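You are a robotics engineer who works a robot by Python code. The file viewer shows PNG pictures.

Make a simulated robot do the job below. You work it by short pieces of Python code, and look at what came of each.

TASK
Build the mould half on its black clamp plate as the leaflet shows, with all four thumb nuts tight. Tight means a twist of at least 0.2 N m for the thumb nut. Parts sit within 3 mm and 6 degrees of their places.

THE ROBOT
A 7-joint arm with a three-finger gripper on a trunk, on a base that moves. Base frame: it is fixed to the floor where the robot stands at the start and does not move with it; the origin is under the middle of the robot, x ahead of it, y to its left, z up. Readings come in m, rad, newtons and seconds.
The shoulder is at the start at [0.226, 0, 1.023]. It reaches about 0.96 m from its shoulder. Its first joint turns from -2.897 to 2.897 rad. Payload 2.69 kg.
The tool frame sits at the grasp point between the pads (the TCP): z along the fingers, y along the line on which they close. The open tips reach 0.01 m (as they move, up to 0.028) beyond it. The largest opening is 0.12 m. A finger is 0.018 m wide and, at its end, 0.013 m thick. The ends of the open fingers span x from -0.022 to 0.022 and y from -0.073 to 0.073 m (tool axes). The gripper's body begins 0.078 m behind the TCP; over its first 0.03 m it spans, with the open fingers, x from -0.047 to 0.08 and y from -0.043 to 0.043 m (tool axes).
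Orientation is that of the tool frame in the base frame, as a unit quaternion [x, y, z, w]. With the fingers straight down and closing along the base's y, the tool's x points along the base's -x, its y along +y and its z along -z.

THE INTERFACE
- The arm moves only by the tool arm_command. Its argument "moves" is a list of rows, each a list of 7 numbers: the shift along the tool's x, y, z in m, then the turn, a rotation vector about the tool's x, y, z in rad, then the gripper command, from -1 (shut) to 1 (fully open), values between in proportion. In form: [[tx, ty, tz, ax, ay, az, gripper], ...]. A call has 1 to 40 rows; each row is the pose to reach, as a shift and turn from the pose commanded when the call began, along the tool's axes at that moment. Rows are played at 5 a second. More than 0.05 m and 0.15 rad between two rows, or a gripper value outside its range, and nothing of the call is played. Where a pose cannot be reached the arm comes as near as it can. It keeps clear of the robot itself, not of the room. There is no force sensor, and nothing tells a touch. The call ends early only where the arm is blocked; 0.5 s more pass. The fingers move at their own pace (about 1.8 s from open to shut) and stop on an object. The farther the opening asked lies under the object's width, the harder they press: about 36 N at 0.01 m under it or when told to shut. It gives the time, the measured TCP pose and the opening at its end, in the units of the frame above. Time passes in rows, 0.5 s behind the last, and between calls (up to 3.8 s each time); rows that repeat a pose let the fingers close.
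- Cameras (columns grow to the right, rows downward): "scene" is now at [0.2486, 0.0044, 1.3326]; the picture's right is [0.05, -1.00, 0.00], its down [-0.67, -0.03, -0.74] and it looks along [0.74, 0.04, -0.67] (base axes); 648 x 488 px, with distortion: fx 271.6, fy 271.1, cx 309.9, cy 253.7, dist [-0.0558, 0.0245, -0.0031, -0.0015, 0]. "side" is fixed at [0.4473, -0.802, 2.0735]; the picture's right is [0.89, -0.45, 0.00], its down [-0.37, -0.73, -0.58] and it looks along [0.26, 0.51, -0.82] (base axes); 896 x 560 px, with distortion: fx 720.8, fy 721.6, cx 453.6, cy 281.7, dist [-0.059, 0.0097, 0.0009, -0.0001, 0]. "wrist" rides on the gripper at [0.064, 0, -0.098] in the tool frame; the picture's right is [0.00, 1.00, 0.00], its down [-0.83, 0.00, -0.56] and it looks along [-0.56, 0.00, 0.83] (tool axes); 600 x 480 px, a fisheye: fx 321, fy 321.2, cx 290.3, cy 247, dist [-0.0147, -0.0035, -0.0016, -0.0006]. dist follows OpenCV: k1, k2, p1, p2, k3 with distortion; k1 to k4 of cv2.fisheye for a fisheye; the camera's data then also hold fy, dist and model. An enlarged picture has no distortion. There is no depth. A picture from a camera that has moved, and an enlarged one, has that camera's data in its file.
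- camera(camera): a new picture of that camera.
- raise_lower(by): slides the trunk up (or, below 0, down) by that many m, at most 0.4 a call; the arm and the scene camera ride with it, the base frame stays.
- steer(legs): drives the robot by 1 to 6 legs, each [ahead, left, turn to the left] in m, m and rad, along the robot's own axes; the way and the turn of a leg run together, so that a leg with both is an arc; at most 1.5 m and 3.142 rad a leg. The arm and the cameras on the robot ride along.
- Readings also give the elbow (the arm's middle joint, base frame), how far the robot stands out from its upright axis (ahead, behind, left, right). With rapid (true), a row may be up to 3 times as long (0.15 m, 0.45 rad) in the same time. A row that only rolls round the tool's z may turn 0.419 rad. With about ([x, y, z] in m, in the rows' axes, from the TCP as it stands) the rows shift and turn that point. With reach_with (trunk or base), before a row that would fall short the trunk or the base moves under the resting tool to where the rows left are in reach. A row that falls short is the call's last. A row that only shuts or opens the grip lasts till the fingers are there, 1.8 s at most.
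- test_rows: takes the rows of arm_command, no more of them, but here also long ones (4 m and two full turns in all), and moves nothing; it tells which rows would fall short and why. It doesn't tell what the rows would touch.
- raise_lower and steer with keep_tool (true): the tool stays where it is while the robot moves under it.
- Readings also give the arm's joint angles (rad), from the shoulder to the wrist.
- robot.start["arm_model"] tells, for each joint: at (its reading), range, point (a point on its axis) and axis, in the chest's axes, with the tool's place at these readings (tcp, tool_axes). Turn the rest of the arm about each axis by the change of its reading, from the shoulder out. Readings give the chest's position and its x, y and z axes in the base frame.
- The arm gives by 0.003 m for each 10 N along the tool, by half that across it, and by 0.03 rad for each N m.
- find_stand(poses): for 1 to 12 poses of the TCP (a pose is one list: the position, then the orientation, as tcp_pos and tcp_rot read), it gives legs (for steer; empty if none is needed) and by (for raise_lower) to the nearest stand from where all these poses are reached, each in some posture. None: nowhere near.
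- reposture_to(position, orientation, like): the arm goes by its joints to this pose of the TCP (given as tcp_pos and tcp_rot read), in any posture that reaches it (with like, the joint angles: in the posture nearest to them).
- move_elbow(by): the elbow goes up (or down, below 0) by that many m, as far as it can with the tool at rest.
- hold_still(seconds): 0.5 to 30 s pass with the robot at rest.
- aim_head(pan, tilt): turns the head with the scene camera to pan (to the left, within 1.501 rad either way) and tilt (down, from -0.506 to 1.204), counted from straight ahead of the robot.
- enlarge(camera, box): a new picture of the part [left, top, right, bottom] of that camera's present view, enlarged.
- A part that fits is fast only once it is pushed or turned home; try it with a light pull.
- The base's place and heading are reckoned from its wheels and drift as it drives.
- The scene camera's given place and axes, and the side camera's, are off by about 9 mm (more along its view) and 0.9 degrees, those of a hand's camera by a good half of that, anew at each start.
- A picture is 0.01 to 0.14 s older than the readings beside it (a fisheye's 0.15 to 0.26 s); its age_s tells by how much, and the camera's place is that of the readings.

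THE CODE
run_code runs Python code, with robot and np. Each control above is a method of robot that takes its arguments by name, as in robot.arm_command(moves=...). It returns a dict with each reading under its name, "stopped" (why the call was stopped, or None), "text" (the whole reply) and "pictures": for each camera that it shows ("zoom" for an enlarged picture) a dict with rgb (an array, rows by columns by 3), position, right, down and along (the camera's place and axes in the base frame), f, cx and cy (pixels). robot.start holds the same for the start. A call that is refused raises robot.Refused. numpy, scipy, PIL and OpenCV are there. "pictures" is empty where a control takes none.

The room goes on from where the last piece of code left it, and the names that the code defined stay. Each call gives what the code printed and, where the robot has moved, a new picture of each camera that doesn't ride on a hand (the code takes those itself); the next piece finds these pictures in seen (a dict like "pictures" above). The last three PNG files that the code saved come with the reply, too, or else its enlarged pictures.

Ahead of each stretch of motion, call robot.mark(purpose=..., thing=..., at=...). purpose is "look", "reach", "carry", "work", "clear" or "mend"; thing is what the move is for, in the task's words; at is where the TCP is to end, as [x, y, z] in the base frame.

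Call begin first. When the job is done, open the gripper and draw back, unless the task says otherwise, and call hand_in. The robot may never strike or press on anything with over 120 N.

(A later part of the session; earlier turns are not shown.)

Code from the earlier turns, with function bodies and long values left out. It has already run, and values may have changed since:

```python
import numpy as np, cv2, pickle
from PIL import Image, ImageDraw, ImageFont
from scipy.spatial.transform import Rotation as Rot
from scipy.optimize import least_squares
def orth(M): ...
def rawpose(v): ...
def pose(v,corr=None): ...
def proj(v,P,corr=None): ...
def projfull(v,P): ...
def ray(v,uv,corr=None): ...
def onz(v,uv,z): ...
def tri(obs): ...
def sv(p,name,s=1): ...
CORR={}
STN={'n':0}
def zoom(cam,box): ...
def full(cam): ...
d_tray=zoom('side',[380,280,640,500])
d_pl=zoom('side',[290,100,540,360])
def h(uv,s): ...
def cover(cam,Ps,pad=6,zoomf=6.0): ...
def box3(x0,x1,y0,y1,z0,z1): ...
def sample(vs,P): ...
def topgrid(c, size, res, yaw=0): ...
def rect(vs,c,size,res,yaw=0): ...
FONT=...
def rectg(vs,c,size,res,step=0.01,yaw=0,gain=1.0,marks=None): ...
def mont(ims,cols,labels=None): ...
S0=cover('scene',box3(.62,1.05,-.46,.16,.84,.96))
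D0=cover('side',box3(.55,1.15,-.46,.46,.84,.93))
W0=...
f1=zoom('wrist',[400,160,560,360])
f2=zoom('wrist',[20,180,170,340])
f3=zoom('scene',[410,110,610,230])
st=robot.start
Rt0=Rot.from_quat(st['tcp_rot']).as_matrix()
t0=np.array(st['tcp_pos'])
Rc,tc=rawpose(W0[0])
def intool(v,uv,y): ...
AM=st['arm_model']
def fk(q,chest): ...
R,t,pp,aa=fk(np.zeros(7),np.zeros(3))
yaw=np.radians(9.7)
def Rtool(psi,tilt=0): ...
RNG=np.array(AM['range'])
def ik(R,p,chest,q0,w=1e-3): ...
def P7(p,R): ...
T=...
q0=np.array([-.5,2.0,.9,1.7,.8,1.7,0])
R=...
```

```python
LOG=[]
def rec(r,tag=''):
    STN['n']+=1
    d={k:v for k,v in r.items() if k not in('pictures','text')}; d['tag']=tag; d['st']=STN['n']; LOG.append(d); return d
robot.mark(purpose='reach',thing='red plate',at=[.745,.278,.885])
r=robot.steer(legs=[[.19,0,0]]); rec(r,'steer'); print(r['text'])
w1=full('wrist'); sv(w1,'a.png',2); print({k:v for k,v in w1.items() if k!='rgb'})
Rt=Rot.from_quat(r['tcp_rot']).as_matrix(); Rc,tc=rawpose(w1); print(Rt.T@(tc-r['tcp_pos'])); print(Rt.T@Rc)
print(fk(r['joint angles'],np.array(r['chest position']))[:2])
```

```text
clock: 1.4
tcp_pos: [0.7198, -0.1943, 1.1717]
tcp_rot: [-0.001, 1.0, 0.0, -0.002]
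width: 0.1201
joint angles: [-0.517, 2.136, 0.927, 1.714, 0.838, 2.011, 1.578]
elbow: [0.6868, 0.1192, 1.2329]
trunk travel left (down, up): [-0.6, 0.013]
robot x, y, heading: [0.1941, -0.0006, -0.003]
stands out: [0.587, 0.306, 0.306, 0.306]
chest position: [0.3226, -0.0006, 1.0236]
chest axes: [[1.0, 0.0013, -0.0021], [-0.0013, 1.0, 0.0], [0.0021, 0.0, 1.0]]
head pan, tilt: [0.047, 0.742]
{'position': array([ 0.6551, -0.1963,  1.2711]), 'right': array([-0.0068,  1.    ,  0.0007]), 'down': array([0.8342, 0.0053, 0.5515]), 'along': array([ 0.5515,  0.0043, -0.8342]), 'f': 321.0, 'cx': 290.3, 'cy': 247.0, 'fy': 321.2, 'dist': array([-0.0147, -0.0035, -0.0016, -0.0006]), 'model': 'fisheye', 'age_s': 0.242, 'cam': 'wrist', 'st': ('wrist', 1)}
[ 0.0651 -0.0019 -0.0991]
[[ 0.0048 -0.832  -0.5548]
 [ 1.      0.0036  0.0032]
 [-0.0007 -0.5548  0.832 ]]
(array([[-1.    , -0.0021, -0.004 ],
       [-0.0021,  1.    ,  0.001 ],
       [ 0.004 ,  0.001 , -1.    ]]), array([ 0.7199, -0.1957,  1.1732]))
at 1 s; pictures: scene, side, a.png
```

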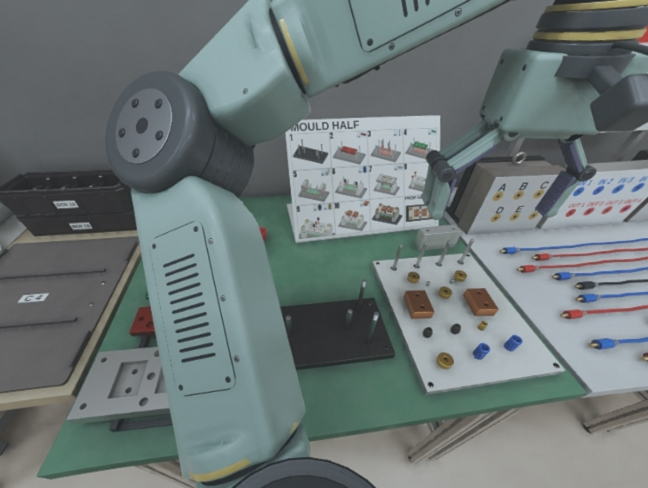

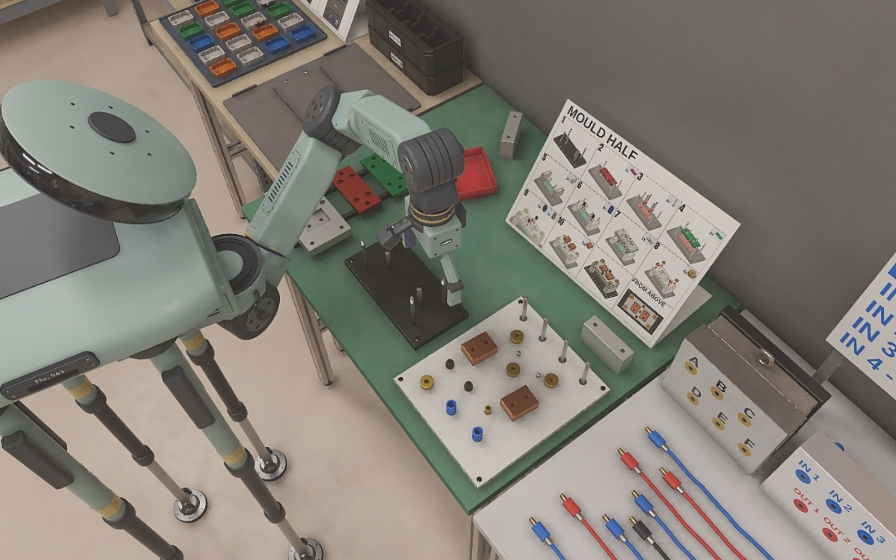

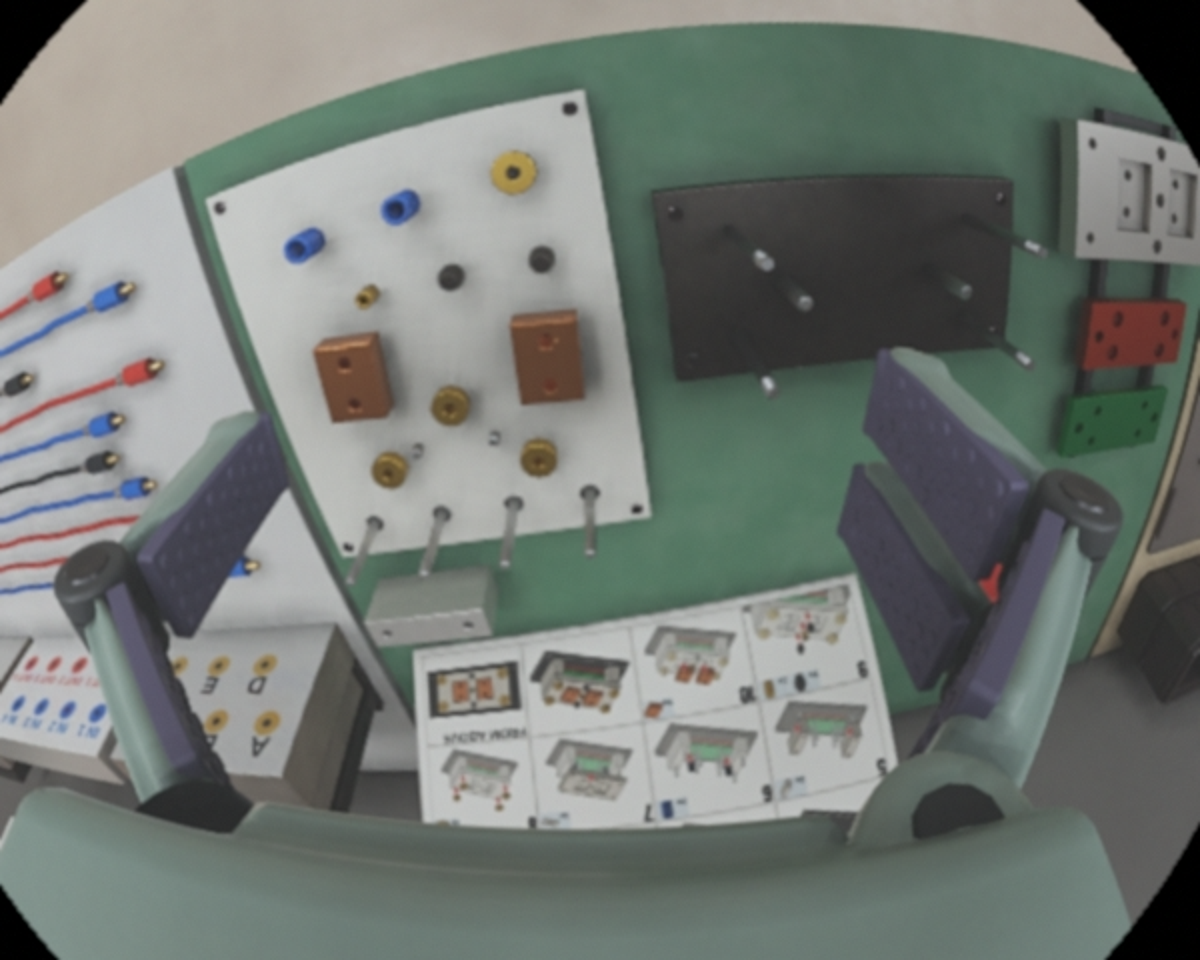

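```python
w1=full('wrist'); print({k:v for k,v in w1.items() if k!='rgb'})
W1=cover('wrist',np.vstack([box3(.63,.99,-.45,-.12,.85,.87),box3(.65,.84,-.14,.14,.85,.96),box3(.92,1.03,-.37,-.15,.85,.94)]))+[zoom('wrist',b) for b in ([520,50,560,100],[520,90,560,140],[555,55,595,100],[555,95,595,140],[530,140,570,190],[560,140,600,190],[520,190,560,235],[550,190,590,235])]
S1=cover('scene',np.vstack([box3(.63,1.04,-.45,.0,.85,.96)]))+[zoom('scene',b) for b in ([70,300,178,381],[70,350,178,431])]
D1=cover('side',box3(.55,.7,.15,.4,.86,.88))
print(len(W1),len(S1),len(D1), W1[0]['position'],W1[-1]['position'],S1[0]['position'])
sv(rectg(W1,[.82,0,.856],(.56,.96),.0007,.05),'a.png')
sv(rectg(S1,[.82,0,.856],(.56,.96),.0007,.05),'b.png')
```

```text
{'position': array([ 0.6551, -0.1963,  1.2711]), 'right': array([-0.0068,  1.    ,  0.0007]), 'down': array([0.8342, 0.0053, 0.5515]), 'along': array([ 0.5515,  0.0043, -0.8342]), 'f': 321.0, 'cx': 290.3, 'cy': 247.0, 'fy': 321.2, 'dist': array([-0.0147, -0.0035, -0.0016, -0.0006]), 'model': 'fisheye', 'age_s': 0.242, 'cam': 'wrist', 'st': ('wrist', 1)}
43 14 2 [ 0.6551 -0.1963  1.2711] [ 0.6551 -0.1963  1.2711] [0.4456 0.0044 1.332 ]
at 1 s; pictures: a.png, b.png
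```

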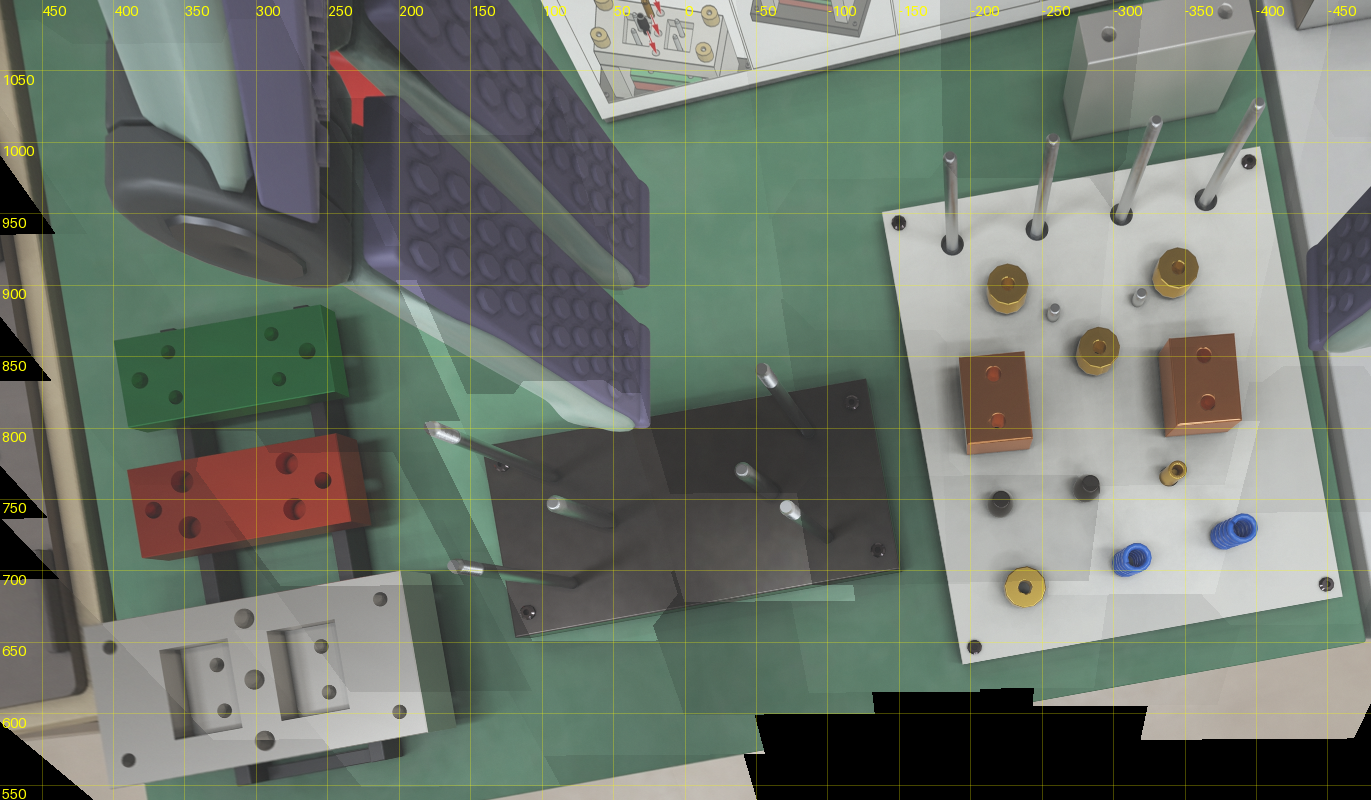

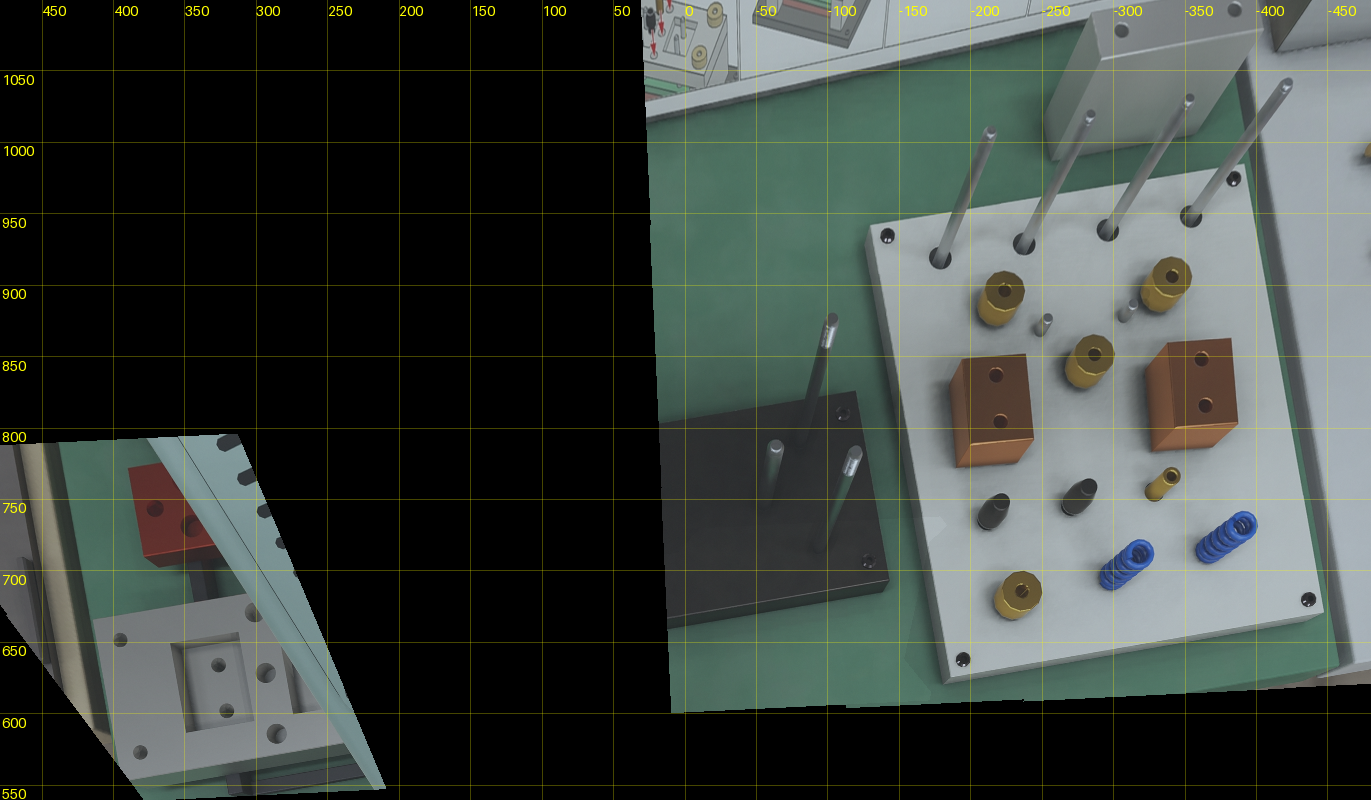

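```python
lib3=r'''
from scipy.ndimage import gaussian_filter, map_coordinates, gaussian_filter1d
def near(vs,c,rad):
    if isinstance(vs,dict): return [vs]
    P=np.asarray(c)+rad*np.array([[0,0,0],[1,1,0],[1,-1,0],[-1,1,0],[-1,-1,0]]); best=None;bs=0; anyv=[]
    for v in vs:
        uv=proj(v,P); H,W=v['rgb'].shape[:2]; m=np.minimum(np.minimum(uv[:,0],W-1-uv[:,0]),np.minimum(uv[:,1],H-1-uv[:,1]))
        if m.max()>0: anyv.append(v)
        if m.min()>1 and v['f']>bs: best=v;bs=v['f']
    if best is not None and bs>0.7*max(v['f'] for v in anyv): return [best]
    return anyv or vs[:1]
def fitcirc(vs,c,r,search=0.002,rtol=0.2,arc=None,sign=0,show=True):
    """circle on the level plane through c; returns centre, radius, rms, picture"""
    c=np.array(c,float); half=r*(1+rtol)+search+0.002; res=half/110
    vv=near(vs,c,half); im=rect(vv,c,2*half,res); n=im.shape[0]; g=np.stack([gaussian_filter(im[...,k].astype(float),1.5) for k in range(3)],-1)
    g=np.sqrt(g+5)
    gy,gx=np.gradient(g,axis=(0,1))
    th=np.linspace(0,2*np.pi,90,endpoint=False) if arc is None else np.radians(np.linspace(arc[0],arc[1],70))
    du=-np.sin(th); dv=-np.cos(th)   # th is the azimuth in the base frame
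    c0=(n-1)/2; best=(-1,); S=search/res
    offs=np.arange(-S,S+.01,2.0); U,V=np.meshgrid(offs,offs); U=U.ravel()+c0; V=V.ravel()+c0
    for rr in np.arange(r*(1-rtol)/res,r*(1+rtol)/res+.01,1.5):
        u=np.clip(np.rint(U[:,None]+rr*du),0,n-1).astype(int); v=np.clip(np.rint(V[:,None]+rr*dv),0,n-1).astype(int)
        d=gx[v,u]*du[None,:,None]+gy[v,u]*dv[None,:,None]
        m=np.linalg.norm(d,axis=-1) if sign==0 else np.maximum(sign*d.sum(-1),0)
        sc=np.sqrt(m).mean(1); k=sc.argmax()
        if sc[k]>best[0]: best=(sc[k],U[k],V[k],rr)
    x=np.array(best[1:])
    for band in (5,3.5):
        rs=np.arange(-band,band+.01,.25); u=x[0]+(x[2]+rs)[None]*du[:,None]; v=x[1]+(x[2]+rs)[None]*dv[:,None]
        d=np.stack([map_coordinates(gx[...,k],[v,u],order=1)*du[:,None]+map_coordinates(gy[...,k],[v,u],order=1)*dv[:,None] for k in range(3)],-1)
        m=np.linalg.norm(d,axis=-1) if sign==0 else np.maximum(sign*d.sum(-1),0)
        k=m.argmax(1); w=m.max(1); ok=(k>0)&(k<len(rs)-1)&(w>.2*np.median(w)); pu=u[np.arange(len(th)),k][ok]; pv=v[np.arange(len(th)),k][ok]
        if ok.sum()<8: break
        s=least_squares(lambda x:np.hypot(pu-x[0],pv-x[1])-x[2],x,loss='cauchy',f_scale=.8); x=s.x
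    e=np.median(np.abs(np.hypot(pu-x[0],pv-x[1])-x[2]))*res if len(pu) else 9
    C=c+np.array([-(x[1]-c0)*res,-(x[0]-c0)*res,0])
    I=Image.fromarray(np.clip(255*(im/255.)**.7,0,255).astype(np.uint8)); d=ImageDraw.Draw(I)
    for a in np.linspace(0,2*np.pi,40,endpoint=False): d.ellipse([x[0]+x[2]*np.cos(a)-.7,x[1]+x[2]*np.sin(a)-.7,x[0]+x[2]*np.cos(a)+.7,x[1]+x[2]*np.sin(a)+.7],fill=(255,0,255))
    return C,x[2]*res,e,I
def nrm(v,P):
    R,t=pose(v); Q=(np.asarray(P)-t)@R; return Q[:2]/Q[2]
def light(v): return {k:v[k] for k in ('cam','st','position','right','down','along')}|{'f':1.0,'cx':0.,'cy':0.}
def addobs(name,vs,P,kind='pt',sig=1.0,r=None):
    v=vs[0] if not isinstance(vs,dict) else vs
    OBS[(name,v['st'],kind)]=dict(name=name,v=light(v),n=nrm(v,P),kind=kind,sig=sig,r=None if r is None else r/abs(P[2]-pose(v)[1][2]))
'''
exec(lib3); OBS={}
def px2w(uv,c,shape,res=.0007): return np.array([c[0]-(uv[1]-(shape[0]-1)/2)*res,c[1]-(uv[0]-(shape[1]-1)/2)*res,c[2]])
A=([.85,0,.856],(885,1371)); B=([.82,0,.856],(800,1371))
rad={'ts':.005,'pp':.0075,'nu':.0145,'cu':.0048,'rg':.0056,'rc':.0075,'gg':.0056,'gp':.0047,'cs':.005,'cc':.007}
picks={
'D0':(D0,A,{'tsNL':(962,735),'tsFL':(892,322),'tsFR':(1234,264),'tsNR':(1303,677),'pp0':(944,343),'pp1':(1027,329),'pp2':(1109,315),'pp3':(1192,301),'nu0':(1000,676),'nu1':(986,387),'nu2':(1072,448),'nu3':(1148,373),'cuA1':(965,474),'cuA2':(969,519),'cuB1':(1162,459),'cuB2':(1165,503),'rgL':(183,594),'rgR':(341,568),'rcFL':(209,568),'rcFR':(307,551),'rcNL':(216,611),'rcNR':(314,595),'ggL':(167,471),'ggR':(325,445),'gpFL':(193,445),'gpFR':(291,428),'gpNL':(201,488),'gpNR':(298,471),'csFR':(397,679)}),
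'S0':(S0,A,{'tsNL':(960,735),'tsFL':(885,312),'tsNR':(1305,678),'pp0':(938,335),'pp1':(1022,322),'pp2':(1105,308),'nu0':(1019,658),'nu1':(1002,358),'nu2':(1092,423),'nu3':(1169,345),'cuA1':(993,437),'cuA2':(997,483),'cuB1':(1199,423),'cuB2':(1202,469)}),
'W0':(W0,A,{'tsNL':(971,745),'tsFL':(897,326),'tsFR':(1244,267),'pp0':(950,348),'pp1':(1034,334),'pp2':(1118,320),'pp3':(1201,305),'nu0':(1021,675),'nu1':(1005,377),'nu2':(1095,439),'nu3':(1173,362),'cuA1':(990,459),'cuA2':(995,505),'cuB1':(1199,441),'cuB2':(1203,488),'csFR':(383,680),'csNR':(402,791),'csFL':(116,726),'csNL':(134,838),'ccF':(249,698),'ccM':(258,759),'ccN':(269,819)}),
'W1':(W1,B,{'tsNL':(974,647),'tsFL':(899,223),'tsFR':(1249,161),'tsNR':(1326,584),'pp0':(952,244),'pp1':(1037,229),'pp2':(1121,214),'pp3':(1206,199),'nu0':(1025,587),'nu1':(1008,284),'nu2':(1099,347),'nu3':(1178,267),'cuA1':(993,373),'cuA2':(997,420),'cuB1':(1204,355),'cuB2':(1208,402),'csFR':(380,599),'csNR':(399,712),'csFL':(110,647),'csNL':(128,760),'ccF':(244,618),'ccM':(254,679),'ccN':(264,740),'rgL':(153,510),'rgR':(323,480),'rcFL':(181,481),'rcFR':(287,463),'rcNL':(189,527),'rcNR':(294,509),'ggL':(140,380),'ggR':(307,351),'gpFL':(168,352),'gpFR':(271,334),'gpNL':(175,397),'gpNR':(279,379)}),
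'S1':(S1,B,{'tsNL':(963,659),'tsFL':(887,235),'tsFR':(1234,178),'tsNR':(1308,599),'pp0':(940,258),'pp1':(1024,244),'pp2':(1108,230),'pp3':(1191,216),'nu0':(1022,591),'nu1':(1004,291),'nu2':(1094,354),'nu3':(1172,276),'cuA1':(996,375),'cuA2':(1000,421),'cuB1':(1201,359),'cuB2':(1205,405),'csFL':(120,640),'csNL':(140,752),'ccM':(265,673),'ccN':(276,734),'rgL':(155,508)}),
}
ims=[];lab=[]
for key,(vs,(c,sh),pk) in picks.items():
    for n,uv in pk.items():
        C,rr,e,I=fitcirc(vs,px2w(uv,c,sh),rad[n[:2]],.0015,.12 if n[:2]=='nu' else .18)
        addobs(n,vs,C,r=rr); ims.append(I.resize((110,110))); lab.append(key+n)
sv(mont(ims,13,lab),'a.png')
```

```text
at 1 s; pictures: a.png
```

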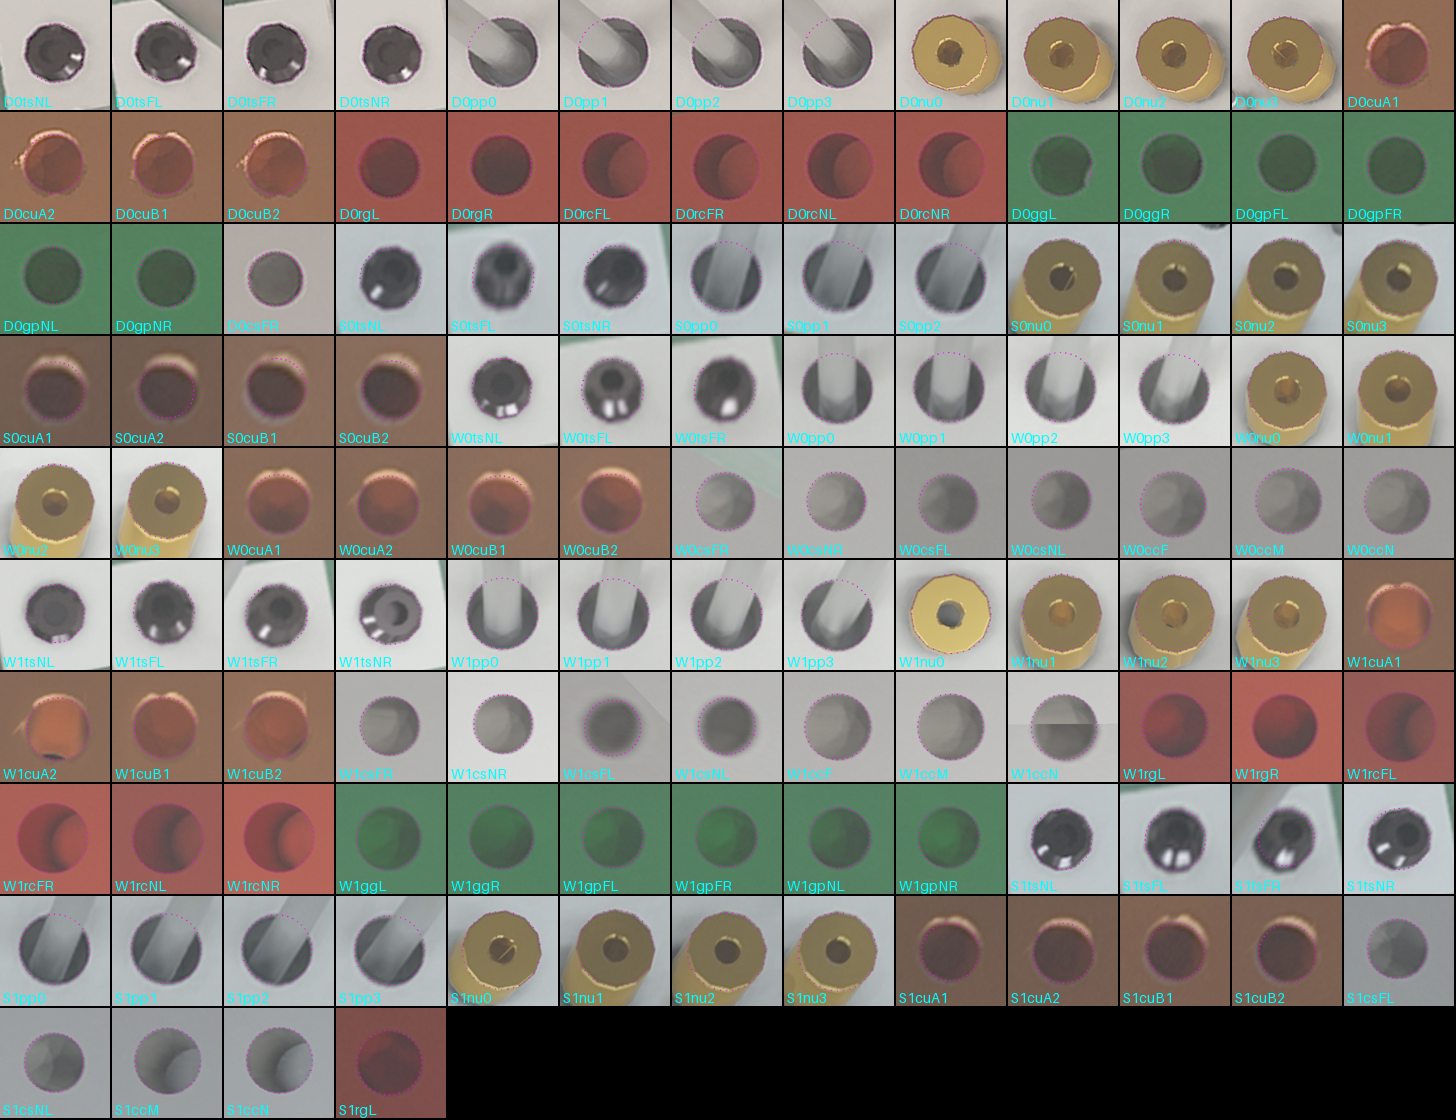

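```python
lib4=r'''
from scipy.sparse import lil_matrix
def zgroup(n):
    return ZG.get(n, {'rg':'red','rc':'red','gg':'green','gp':'green','cs':'cav','cc':'cav'}.get(n[:2],n[:2]))
def ba(verbose=True,stsig=(0.0006,0.002),extra=None):
    global CORR,PTS
    obs=list(OBS.values()); names=sorted({o['name'] for o in obs}); sts=sorted({o['v']['st'] for o in obs if o['v']['cam']!='side'})
    ptn={o['name'] for o in obs if o['kind']=='pt'}
    groups=sorted({zgroup(n) for n in ptn}); idx={};x0=[]
    def add(k,v): idx[k]=slice(len(x0),len(x0)+len(v)); x0.extend(v)
    for c in ('wrist','scene','side'): add(c,list(CORR.get(c,np.zeros(6))))
    add('odo',list(BAS.get('odo',np.zeros(3))))
    for s in sts: add(s,list(BAS.get(s,np.zeros(6))))
    for n in names:
        if n not in PTS:
            o=[o for o in obs if o['name']==n]
            PTS[n]=tri([(a['v'],a['n']) for a in o])[0] if len({a['v']['st'] for a in o})>1 else onz(o[0]['v'],o[0]['n'],.87)
        add(('p',n),list(PTS[n][:2]))
    for g in groups: add(('z',g),[np.mean([PTS[n][2] for n in ptn if zgroup(n)==g])])
    x0=np.array(x0); raws={o['v']['st']:(o['v']['cam'],)+rawpose(o['v']) for o in obs}
    def stcorr(x,s):
        c=x[idx[s]].copy()
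        if s[1]==0:
            od=x[idx['odo']]; t=raws[s][2]; c[:2]+=od[:2]+od[2]*np.array([-t[1],t[0]]); c[5]+=od[2]
        return c
    def f(x,det=False):
        P={}
        for s,(cam,R,t) in raws.items():
            c=x[idx[cam]]; t=t+R@c[:3]; R=R@Rot.from_rotvec(c[3:]).as_matrix()
            if cam!='side':
                k=stcorr(x,s); t=t+k[:3]; R=Rot.from_rotvec(k[3:]).as_matrix()@R
            P[s]=(R,t)
        res=[];D=[]
        for o in obs:
            R,t=P[o['v']['st']]; xy=x[idx[('p',o['name'])]]; d=R@np.array([o['n'][0],o['n'][1],1.]); d/=np.linalg.norm(d)
            if o['kind']=='pt':
                Q=np.r_[xy,x[idx[('z',zgroup(o['name']))]]]-t; e=(Q-d*(Q@d))@R; L=np.linalg.norm(Q); e=e
            else:
                q=xy-t[:2]; e=np.array([(d[0]*q[1]-d[1]*q[0])/np.hypot(d[0],d[1])]); L=np.linalg.norm(q)/np.hypot(d[0],d[1])
            s=o['sig']*(0.00007+L*{'wrist':2.5e-4,'scene':2.5e-4,'side':1e-4}[o['v']['cam']])
            k=np.linalg.norm(e)/s; w=1/(1+k*k/9)**.25
            res.extend(w*e/s); D.append((o['name'],o['v']['st'],o['kind'],np.linalg.norm(e),k))
        for c,(a,b) in (('wrist',(.004,.007)),('scene',(.007,.012)),('side',(.007,.012))):
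            res.extend(x[idx[c]]/np.array([a]*3+[b]*3))
        res.extend(x[idx['odo']]/np.array([.008,.004,.006]))
        for s in sts: res.extend(x[idx[s]]/np.array([stsig[0]]*3+[stsig[1]]*3))
        if extra: res.extend(extra(x,idx))
        return D if det else np.array(res)
    s=least_squares(f,x0,x_scale=1e-3,method='lm'); x=s.x
    C=np.linalg.inv(s.jac.T@s.jac); sd=np.sqrt(np.diag(C))
    for c in ('wrist','scene','side'): CORR[c]=x[idx[c]]
    BAS['odo']=x[idx['odo']]
    for st_ in sts: BAS[st_]=x[idx[st_]]; CORR[st_]=stcorr(x,st_)
    for n in names: PTS[n]=np.r_[x[idx[('p',n)]],x[idx[('z',zgroup(n))]] if n in ptn else PTS[n][2]]
    if verbose:
        print('cost',2*s.cost,len(s.fun),len(x))
        for k in ['wrist','scene','side','odo']: print(k,(x[idx[k]]*1000).round(2),'+-',(sd[idx[k]]*1000).round(2))
        for k in sts[-verbose if verbose is not True else 0:]: print(k,(x[idx[k]]*1000).round(2))
        print({g:round(float(x[idx[('z',g)]][0]),4) for g in groups})
        D=f(x,True); print('rms mm',np.sqrt(np.mean([d[3]**2 for d in D]))*1000); print([(d[0],d[1],d[2],round(d[3]*1000,2)) for d in sorted(D,key=lambda d:-d[4])[:6]])
'''
exec(lib4); PTS={}; BAS={}; ZG={}
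ba()
for n in sorted(PTS):
    print(n,PTS[n], np.round([o['r']*abs(PTS[n][2]-pose(o['v'])[1][2])*2000 for o in OBS.values() if o['name']==n and o['r']],1))
# pads
CAMT_R=np.array([[0,-.8312,-.556],[1,0,0],[0,-.556,.8312]]); CAMT_t=np.array([.064,0,-.098])
pf=[zoom('wrist',b) for b in ([420,165,480,235],[410,215,470,285],[450,200,520,280],[440,270,500,350],[90,195,150,265],[60,245,130,325])]
def toolview(v):
    u=dict(v); u.update(position=CAMT_t,right=CAMT_R[:,0],down=CAMT_R[:,1],along=CAMT_R[:,2],st=None); return u
def padrect(vs,y,res=.0001,x0=-.03,x1=.03,z0=-.045,z1=.025):
    X,Z=np.meshgrid(np.arange(x0,x1,res),np.arange(z0,z1,res)); im=sample([toolview(v) for v in vs],np.stack([X,np.full_like(X,y),Z],-1))
    I=Image.fromarray(np.clip(im*1.8,0,255).astype(np.uint8)); d=ImageDraw.Draw(I,'RGBA')
    for x in np.arange(-.03,.031,.005): d.line([((x-x0)/res,0),((x-x0)/res,2000)],fill=(255,255,0,60)); d.text(((x-x0)/res,0),'%.0f'%(x*1000),font=FONT)
    for z in np.arange(-.05,.04,.005): d.line([(0,(z-z0)/res),(2000,(z-z0)/res)],fill=(255,255,0,60)); d.text((0,(z-z0)/res),'%.0f'%(z*1000),font=FONT)
    return I
sv(mont([padrect(pf,.06),padrect(pf,-.06)],2),'a.png')
```

```text
cost 142.38743141798923 408 122
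wrist [ 2.55 -4.3  -3.28 -9.55 -6.43  2.9 ] +- [3.21 3.16 3.4  1.76 3.03 4.12]
scene [ 7.46 -3.75  8.23  1.05 14.28 -6.16] +- [3.8  3.49 3.32 1.72 3.83 3.56]
side [ 7.31 -3.57  0.6  -0.6  -6.53 -2.37] +- [4.24 3.69 6.67 1.61 2.92 4.02]
odo [ 8.28 -4.05  4.87] +- [1.54 1.41 1.83]
('scene', 0) [-2.39  0.37  0.21  0.28  1.04 -2.03]
('scene', 1) [ 2.45 -0.42 -0.23 -0.67 -1.09  1.85]
('wrist', 0) [ 2.44 -0.47  0.45  1.1  -2.94 -1.5 ]
('wrist', 1) [-2.56  0.52 -0.43 -1.4   2.15  1.02]
{'cav': 0.897, 'cu': 0.8987, 'green': 0.8847, 'nu': 0.8908, 'pp': 0.876, 'red': 0.889, 'ts': 0.8765}
rms mm 0.15319262775657574
[('nu0', ('scene', 0), 'pt', np.float64(0.55)), ('tsFR', ('scene', 1), 'pt', np.float64(0.49)), ('tsNL', ('scene', 0), 'pt', np.float64(0.42)), ('tsNR', ('scene', 0), 'pt', np.float64(0.42)), ('nu0', ('wrist', 1), 'pt', np.float64(0.23)), ('nu2', ('scene', 1), 'pt', np.float64(0.31))]
ccF [0.6627 0.2573 0.897 ] [12.5 12.6]
ccM [0.6245 0.2505 0.897 ] [12.5 12.6 12.7]
ccN [0.5862 0.2438 0.897 ] [12.5 12.6 12.7]
csFL [0.645 0.341 0.897] [8.9 8.6 9.1]
csFR [0.6745 0.1724 0.897 ] [8.9 8.9 9. ]
csNL [0.5744 0.3287 0.897 ] [8.9 8.7 9.2]
csNR [0.6038 0.1601 0.897 ] [9. 9.]
cuA1 [ 0.8145 -0.2136  0.8987] [9.2 8.7 8.9 9.3 8.7]
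cuA2 [ 0.7849 -0.2162  0.8987] [9.3 8.3 8.8 9.3 9. ]
cuB1 [ 0.8258 -0.3464  0.8987] [9.3 8.7 8.9 9.  8.6]
cuB2 [ 0.7961 -0.3486  0.8987] [9.4 8.6 8.7 9.2 8.6]
ggL [0.8183 0.3401 0.8847] [10.8 10.8]
ggR [0.8371 0.2322 0.8847] [10.8 10.9]
gpFL [0.8366 0.322  0.8847] [9.2 9.2]
gpFR [0.8482 0.2554 0.8847] [9.2 9.3]
gpNL [0.8072 0.3169 0.8847] [9.2 9.3]
gpNR [0.8188 0.2503 0.8847] [9.2 9.3]
nu0 [ 0.6809 -0.2336  0.8908] [26.  25.1 25.1 25.9 25.8]
nu1 [ 0.8767 -0.2233  0.8908] [25.5 25.  24.9 25.3 25.1]
nu2 [ 0.8355 -0.2821  0.8908] [25.5 24.9 25.  25.2 25.8]
nu3 [ 0.8868 -0.3335  0.8908] [25.6 24.7 25.  25.2 25.9]
pp0 [ 0.9122 -0.1875  0.876 ] [15.3 14.8 14.8 15.1 14.9]
pp1 [ 0.9221 -0.2443  0.876 ] [15.3 14.8 14.9 15.1 14.9]
pp2 [ 0.932 -0.301  0.876] [15.3 14.7 14.8 15.  14.9]
pp3 [ 0.9419 -0.3579  0.876 ] [15.3 14.8 15.  14.9]
rcFL [0.7512 0.3069 0.889 ] [14.4 14.5]
rcFR [0.7627 0.2402 0.889 ] [14.3 14.4]
rcNL [0.7218 0.3018 0.889 ] [14.3 14.4]
rcNR [0.7333 0.2351 0.889 ] [14.3 14.4]
rgL [0.7329 0.325  0.889 ] [10.8 10.9 11. ]
rgR [0.7516 0.2171 0.889 ] [10.8 10.8]
tsFL [ 0.9262 -0.1517  0.8765] [10.   9.9 10.1  9.9  9.8]
tsFR [ 0.9671 -0.3868  0.8765] [ 9.9  9.9 10.   9.1]
tsNL [ 0.6421 -0.2011  0.8765] [9.8 9.9 9.6 9.5 9.8]
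tsNR [ 0.6831 -0.4361  0.8765] [9.7 9.9 9.8 9.9]
at 1 s; pictures: a.png
```

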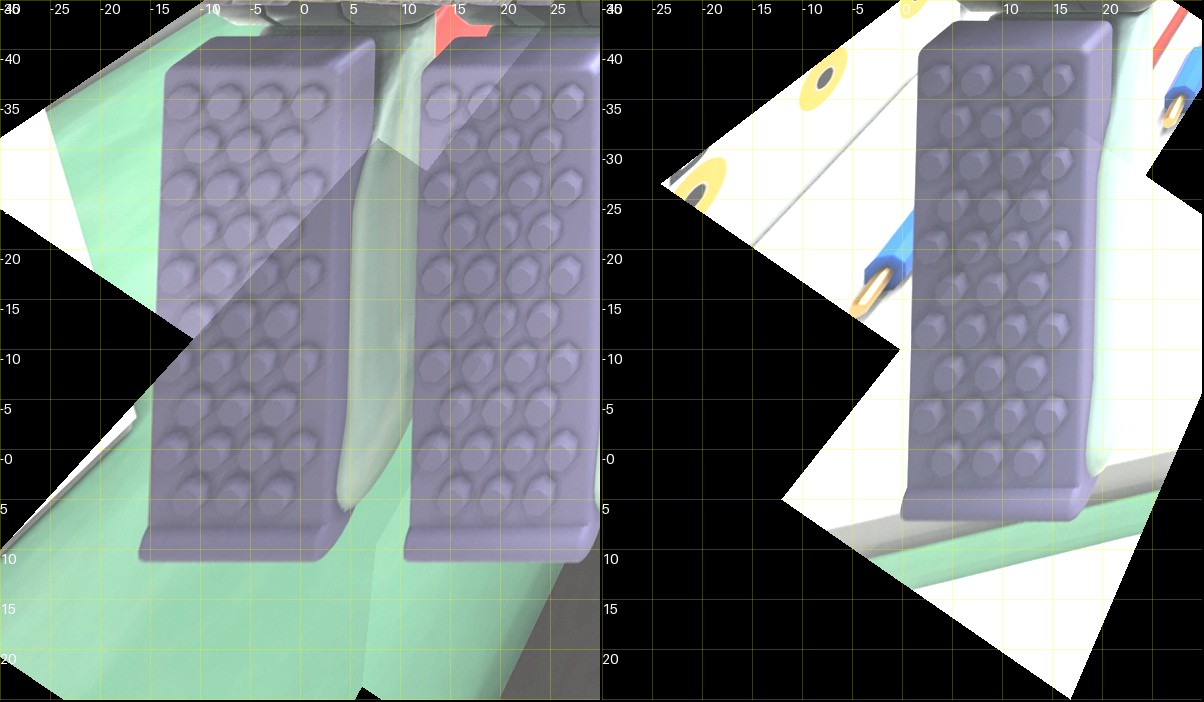

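```python
def padobs(uv,y):
    P=np.array([-.03+uv[0]*1e-4,y,-.045+uv[1]*1e-4]); return nrm(toolview(pf[0]),P)
PAD=[] # (n, side, xc(-1,0,1), column offset in pitches, row index)
for uv,k,col,row in [((183,103),-1,-1.5,0),((311,101),-1,1.5,0),((173,452),-1,-1.5,8),((303,451),-1,1.5,8),((234,495),-1,0,9),((441,105),1,-1.5,0),((570,102),1,1.5,0),((434,453),1,-1.5,8),((564,453),1,1.5,8),((498,497),1,0,9)]:
    PAD.append((padobs(uv,.06),1,k,col,row))
for uv,k,col,row in [((937,79),0,-1.5,0),((1059,78),0,1.5,0),((929,413),0,-1.5,8),((1053,412),0,1.5,8),((988,458),0,0,9)]:
    PAD.append((padobs((uv[0]-602,uv[1]),-.06),-1,k,col,row))
TIP=[(padobs((240,560),.06),1),(padobs((500,561),.06),1),(padobs((990-602,519),-.06),-1)]
def padres(c,q):
    # q: half opening, finger offset, pitch x, pitch z, z of row 9, pad lean
    t=CAMT_t+CAMT_R@c[:3]; R=CAMT_R@Rot.from_rotvec(c[3:]).as_matrix(); res=[]
    for n,s,k,col,row in PAD:
        z=q[4]+(row-9)*q[3]; P=np.array([k*q[1]+col*q[2],s*(q[0]+q[5]*(z-.01)),z]); Q=(P-t)@R; res+=list((Q[:2]/Q[2]-n)*Q[2]/.00015)
    for n,s in TIP:
        d=R@np.r_[n,1]; P=t+d*(s*q[0]-t[1])/d[1]; res.append((P[2]-.0100)/.0008)
    return res+[(q[0]-.06)/.0005,(q[1]-.013)/.0002,q[5]/.01]
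s=least_squares(lambda x:padres(x[:6],x[6:])+list(x[:6]/np.array([.004]*3+[.007]*3)),np.r_[np.zeros(6),.06,.013,.0043,.0043,.004,0],x_scale=1e-3)
Cp=np.linalg.inv(s.jac.T@s.jac); print(s.x*1000,np.sqrt(np.diag(Cp))*1000,2*s.cost)
PADX=s.x[:6].copy(); PADW=np.linalg.cholesky(np.linalg.inv(Cp[:6,:6]+np.diag([.0002**2]*3+[.002**2]*3))).T
lib4=lib4.replace("for s in sts: res.extend(x[idx[s]]/np.array([stsig[0]]*3+[stsig[1]]*3))","for s in sts: res.extend(x[idx[s]]/np.array([stsig[0]]*3+[stsig[1]]*3)/LOOSE.get(s,1))\n        res.extend(PADW@(x[idx['wrist']]-PADX))")
LOOSE={('wrist',1):15,('scene',1):2}
exec(lib4); ba()
for n in ['rgL','rgR','ggL','ggR','csFL','csFR','csNL','csNR','pp0','pp3']: print(n,PTS[n])
lib5=r'''
from scipy.spatial.transform import Slerp
def gval(w): return float(np.clip(2*w/.12-1,-1,1))
def wp(p,R=None,w=None,v=.2,blend=.03,om=.68): return dict(p=np.array(p,float),R=R,w=w,v=v,blend=blend,om=om)
def plan(wps,acc=.35,start=None,tail=0):
    p0,R0,w0=start or (CMD['p'],CMD['R'],CMD['w'])
    P=[p0];Rs=[R0];Ws=[w0];V=[0];Bl=[0];Om=[0]
    for a in wps:
        P.append(a['p']);Rs.append(Rs[-1] if a['R'] is None else a['R']);Ws.append(Ws[-1] if a['w'] is None else a['w']);V.append(a['v']);Bl.append(a['blend']);Om.append(a['om'])
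    n=len(P)-1; rv=[Rot.from_matrix(Rs[i].T@Rs[i+1]).as_rotvec() for i in range(n)]
    L=np.array([max(np.linalg.norm(P[i+1]-P[i]),.02*np.linalg.norm(rv[i]),1e-6) for i in range(n)])
    def at(i,u): return P[i]+(P[i+1]-P[i])*u, Rs[i]@Rot.from_rotvec(rv[i]*u).as_matrix()
    b=[0]+[min(Bl[i],L[i-1]*(.5 if i>1 else .9),L[i]*(.5 if i<n-1 else .9)) for i in range(1,n)]+[0]
    D=[]
    for i in range(n):
        u0=b[i]/L[i];u1=1-b[i+1]/L[i]
        for u in np.linspace(u0,u1,60): D.append(at(i,u)+(i+1,))
        if i<n-1 and b[i+1]>0:
            u2=b[i+1]/L[i+1]
            for s in np.linspace(0,1,40)[1:-1]:
                pa,Ra=at(i,u1+(1-u1)*s); pb,Rb=at(i+1,u2*s)
                D.append((pa+(pb-pa)*s,Ra@Rot.from_rotvec(s*Rot.from_matrix(Ra.T@Rb).as_rotvec()).as_matrix(),i+1 if s<.5 else i+2))
    pp=np.array([d[0] for d in D]); RR=Rot.from_matrix(np.array([d[1] for d in D])); seg=np.array([d[2] for d in D])
    dp=np.linalg.norm(np.diff(pp,axis=0),axis=1); da=(RR[:-1].inv()*RR[1:]).magnitude()
    ds=np.maximum(np.maximum(dp,da*.12),1e-9)
    vl=ds/np.maximum(np.maximum(dp/np.array(V)[seg[1:]],da/np.array(Om)[seg[1:]]),1e-9); vl[ds<1e-8]=1
    v=np.r_[0,np.minimum(vl[:-1],vl[1:]),0]
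    for i in range(1,len(v)): v[i]=min(v[i],np.sqrt(v[i-1]**2+2*acc*ds[i-1]))
    for i in range(len(v)-2,-1,-1): v[i]=min(v[i],np.sqrt(v[i+1]**2+2*acc*.6*ds[i]))
    t=np.r_[0,np.cumsum(2*ds/np.maximum(v[:-1]+v[1:],1e-6))]; t+=np.arange(len(t))*1e-9
    N=max(1,int(np.ceil(t[-1]/.2-1e-6))); ts=np.linspace(0,t[-1],N+1)[1:]; out=[]
    s_=np.r_[0,np.cumsum(ds)]
    for T in ts:
        k=min(max(np.searchsorted(t,T)-1,0),len(t)-2); dt=t[k+1]-t[k]; tau=T-t[k]
        u=np.clip((v[k]*tau+.5*(v[k+1]-v[k])/dt*tau**2)/ds[k],0,1) if T<ts[-1] else 1
        if T==ts[-1]: k=len(t)-2
        out.append((pp[k]+(pp[k+1]-pp[k])*u,(RR[k]*Rot.from_rotvec(u*(RR[k].inv()*RR[k+1]).as_rotvec())).as_matrix(),Ws[seg[k+1]]))
    return out+[out[-1]]*tail
def torows(poses,p0=None,R0=None):
    p0=CMD['p'] if p0 is None else p0; R0=CMD['R'] if R0 is None else R0
    return [[float(x) for x in np.r_[R0.T@(p-p0),Rot.from_matrix(R0.T@R).as_rotvec(),gval(w)]] for p,R,w in poses]
def play(poses,tag='',quiet=False):
    i=0
    while i<len(poses):
        j=i+1
        while j<len(poses) and j-i<40 and Rot.from_matrix(CMD['R'].T@poses[j][1]).magnitude()<3.1: j+=1
        r=robot.arm_command(moves=torows(poses[i:j])); d=rec(r,tag)
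        CMD.update(p=poses[j-1][0].copy(),R=poses[j-1][1].copy(),w=poses[j-1][2]); d['cmd']=(CMD['p'].copy(),CMD['R'].copy(),CMD['w']); i=j
        if r['stopped']:
            print('STOPPED',r['text']); raise RuntimeError('stopped')
    m=meas(); d['meas']=m
    if not quiet: print(tag,'rows',len(poses),'t',r['clock'],'w',r['width'],'q',r['joint angles'],'\n  cmd',CMD['p'],'meas-cmd mm',((m[0]-CMD['p'])*1000).round(2),'mrad',(Rot.from_matrix(m[1]@CMD['R'].T).as_rotvec()*1000).round(1),'tcp-cmd',((np.array(r['tcp_pos'])-CMD['p'])*1000).round(1),'trunk',r['chest position'][2])
    return r
def meas():
    global WF
    WF=full('wrist'); Rc,tc=rawpose(WF); R=Rc@orth(CAMT_R).T; return tc-R@CAMT_t,R
def go(wps,tag='',tail=0,acc=.35,quiet=False): return play(plan(wps,acc=acc,tail=tail),tag,quiet)
def test(wps):
    ps=plan(wps); k=max(1,int(np.ceil(len(ps)/39))); ps=ps[::-1][::k][::-1]
    print(len(ps),robot.test_rows(moves=torows(ps))['text'])
'''
exec(lib5)
m=meas(); print(m)
CMD=dict(p=np.array([.7195,-.1958,1.173]),R=Rot.from_rotvec([0,0,.002]).as_matrix()@Rtool(180),w=.12)
W=[wp([.745,-.06,1.04],Rtool(-80.3),.085)]
print(np.array(torows(plan(W))).round(3)); test(W)
```

```text
[  3.5527   2.0106   1.7801  -5.0037  -5.3616   5.3788  60.1164  12.9199   4.2268   4.2145   3.8202 -16.9213] [0.4389 0.525  0.9614 3.6663 3.079  0.6778 0.434  0.1049 0.0464 0.0364 0.4616 4.556 ] 15.733404572410938
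cost 35.41285090578708 414 122
wrist [ 3.62  1.66  1.61 -8.69 -5.79  4.61] +- [0.37 0.43 0.94 1.97 2.17 1.87]
scene [ 4.56 -2.19  8.49  1.05 14.75 -5.22] +- [1.97 1.45 1.73 2.05 2.83 2.66]
side [ 1.41 -1.27 -2.04 -0.21 -4.87  0.67] +- [3.27 2.72 6.64 1.57 2.41 3.18]
odo [-0.06 -1.13  0.79] +- [1.87 1.95 3.09]
('scene', 0) [ 0.   -0.06  0.02 -0.1  -0.23  0.01]
('scene', 1) [ 0.23  0.1  -0.19 -1.15  0.73 -0.86]
('wrist', 0) [-0.    0.03  0.02 -0.54 -1.51  0.07]
('wrist', 1) [-14.78   1.12  -1.67  -2.22   0.45  -1.5 ]
{'cav': 0.8943, 'cu': 0.8953, 'green': 0.8822, 'nu': 0.8874, 'pp': 0.8724, 'red': 0.8863, 'ts': 0.8729}
rms mm 0.09768969904486524
[('nu0', ('wrist', 0), 'pt', np.float64(0.29)), ('nu3', ('scene', 1), 'pt', np.float64(0.33)), ('nu2', ('scene', 1), 'pt', np.float64(0.31)), ('nu0', ('wrist', 1), 'pt', np.float64(0.22)), ('tsFR', ('scene', 1), 'pt', np.float64(0.34)), ('cuA2', ('scene', 0), 'pt', np.float64(0.26))]
rgL [0.7308 0.3281 0.8863]
rgR [0.7491 0.2198 0.8863]
ggL [0.8164 0.3428 0.8822]
ggR [0.8348 0.2345 0.8822]
csFL [0.6427 0.3445 0.8943]
csFR [0.6716 0.1753 0.8943]
csNL [0.5719 0.3325 0.8943]
csNR [0.6007 0.1632 0.8943]
pp0 [ 0.9092 -0.1864  0.8724]
pp3 [ 0.9383 -0.3576  0.8724]
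(array([ 0.7186, -0.1958,  1.1728]), array([[-1.    , -0.0068, -0.0054],
       [-0.0068,  1.    ,  0.0006],
       [ 0.0054,  0.0007, -1.    ]]))
[[-0.001  0.004  0.004  0.     0.    -0.053  0.417]
 [-0.003  0.014  0.014  0.     0.    -0.18   0.417]
 [-0.005  0.024  0.024  0.     0.    -0.31   0.417]
 [-0.007  0.034  0.034  0.     0.    -0.44   0.417]
 [-0.008  0.045  0.044  0.     0.    -0.57   0.417]
 [-0.01   0.055  0.054  0.     0.    -0.7    0.417]
 [-0.012  0.065  0.064  0.     0.    -0.83   0.417]
 [-0.014  0.075  0.073  0.     0.    -0.96   0.417]
 [-0.016  0.085  0.083  0.     0.    -1.09   0.417]
 [-0.018  0.095  0.093  0.     0.    -1.22   0.417]
 [-0.02   0.105  0.103  0.     0.    -1.35   0.417]
 [-0.022  0.116  0.113  0.     0.    -1.481  0.417]
 [-0.024  0.126  0.123 -0.    -0.    -1.61   0.417]
 [-0.025  0.133  0.131 -0.    -0.    -1.706  0.417]
 [-0.026  0.136  0.133 -0.    -0.    -1.738  0.417]]
15 every row is in reach
at 1 s; pictures: scene, side
```

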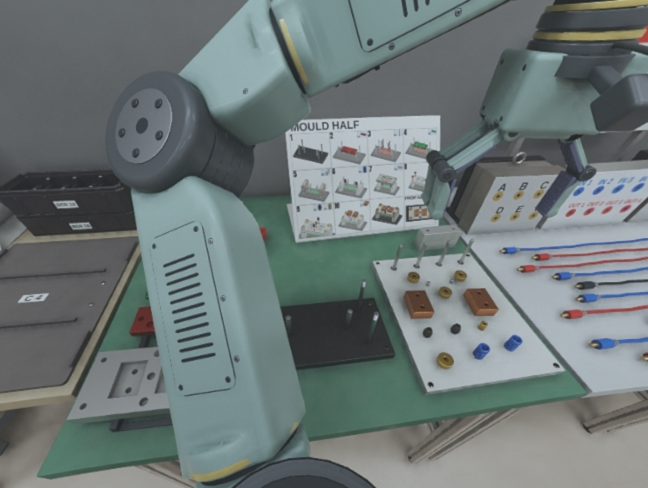

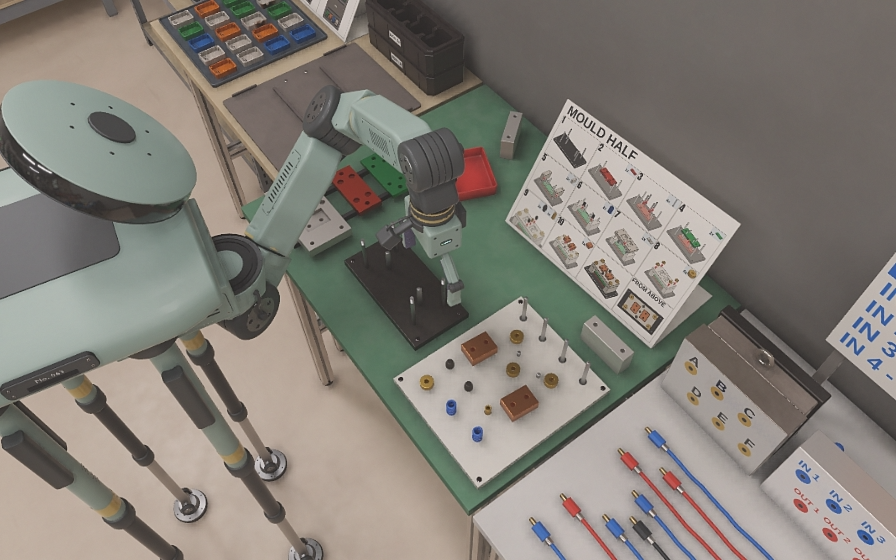

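```python
robot.mark(purpose='reach',thing='red plate',at=[.740,.274,.895])
r=go([wp([.735,-.055,1.05],Rtool(-80.3),.085)],'over mould',tail=2)
sv(WF,'a.png',2)
```

```text
over mould rows 17 t 4.9 w 0.085 q [-1.101, 2.033, 1.0, 2.126, 0.869, 1.747, 0.176] 
  cmd [ 0.735 -0.055  1.05 ] meas-cmd mm [-2.13  0.2   0.24] mrad [-1.4  2.8  4.4] tcp-cmd [-1.8  0.2  0.9] trunk 1.0235
at 5 s; pictures: scene, side, a.png
```

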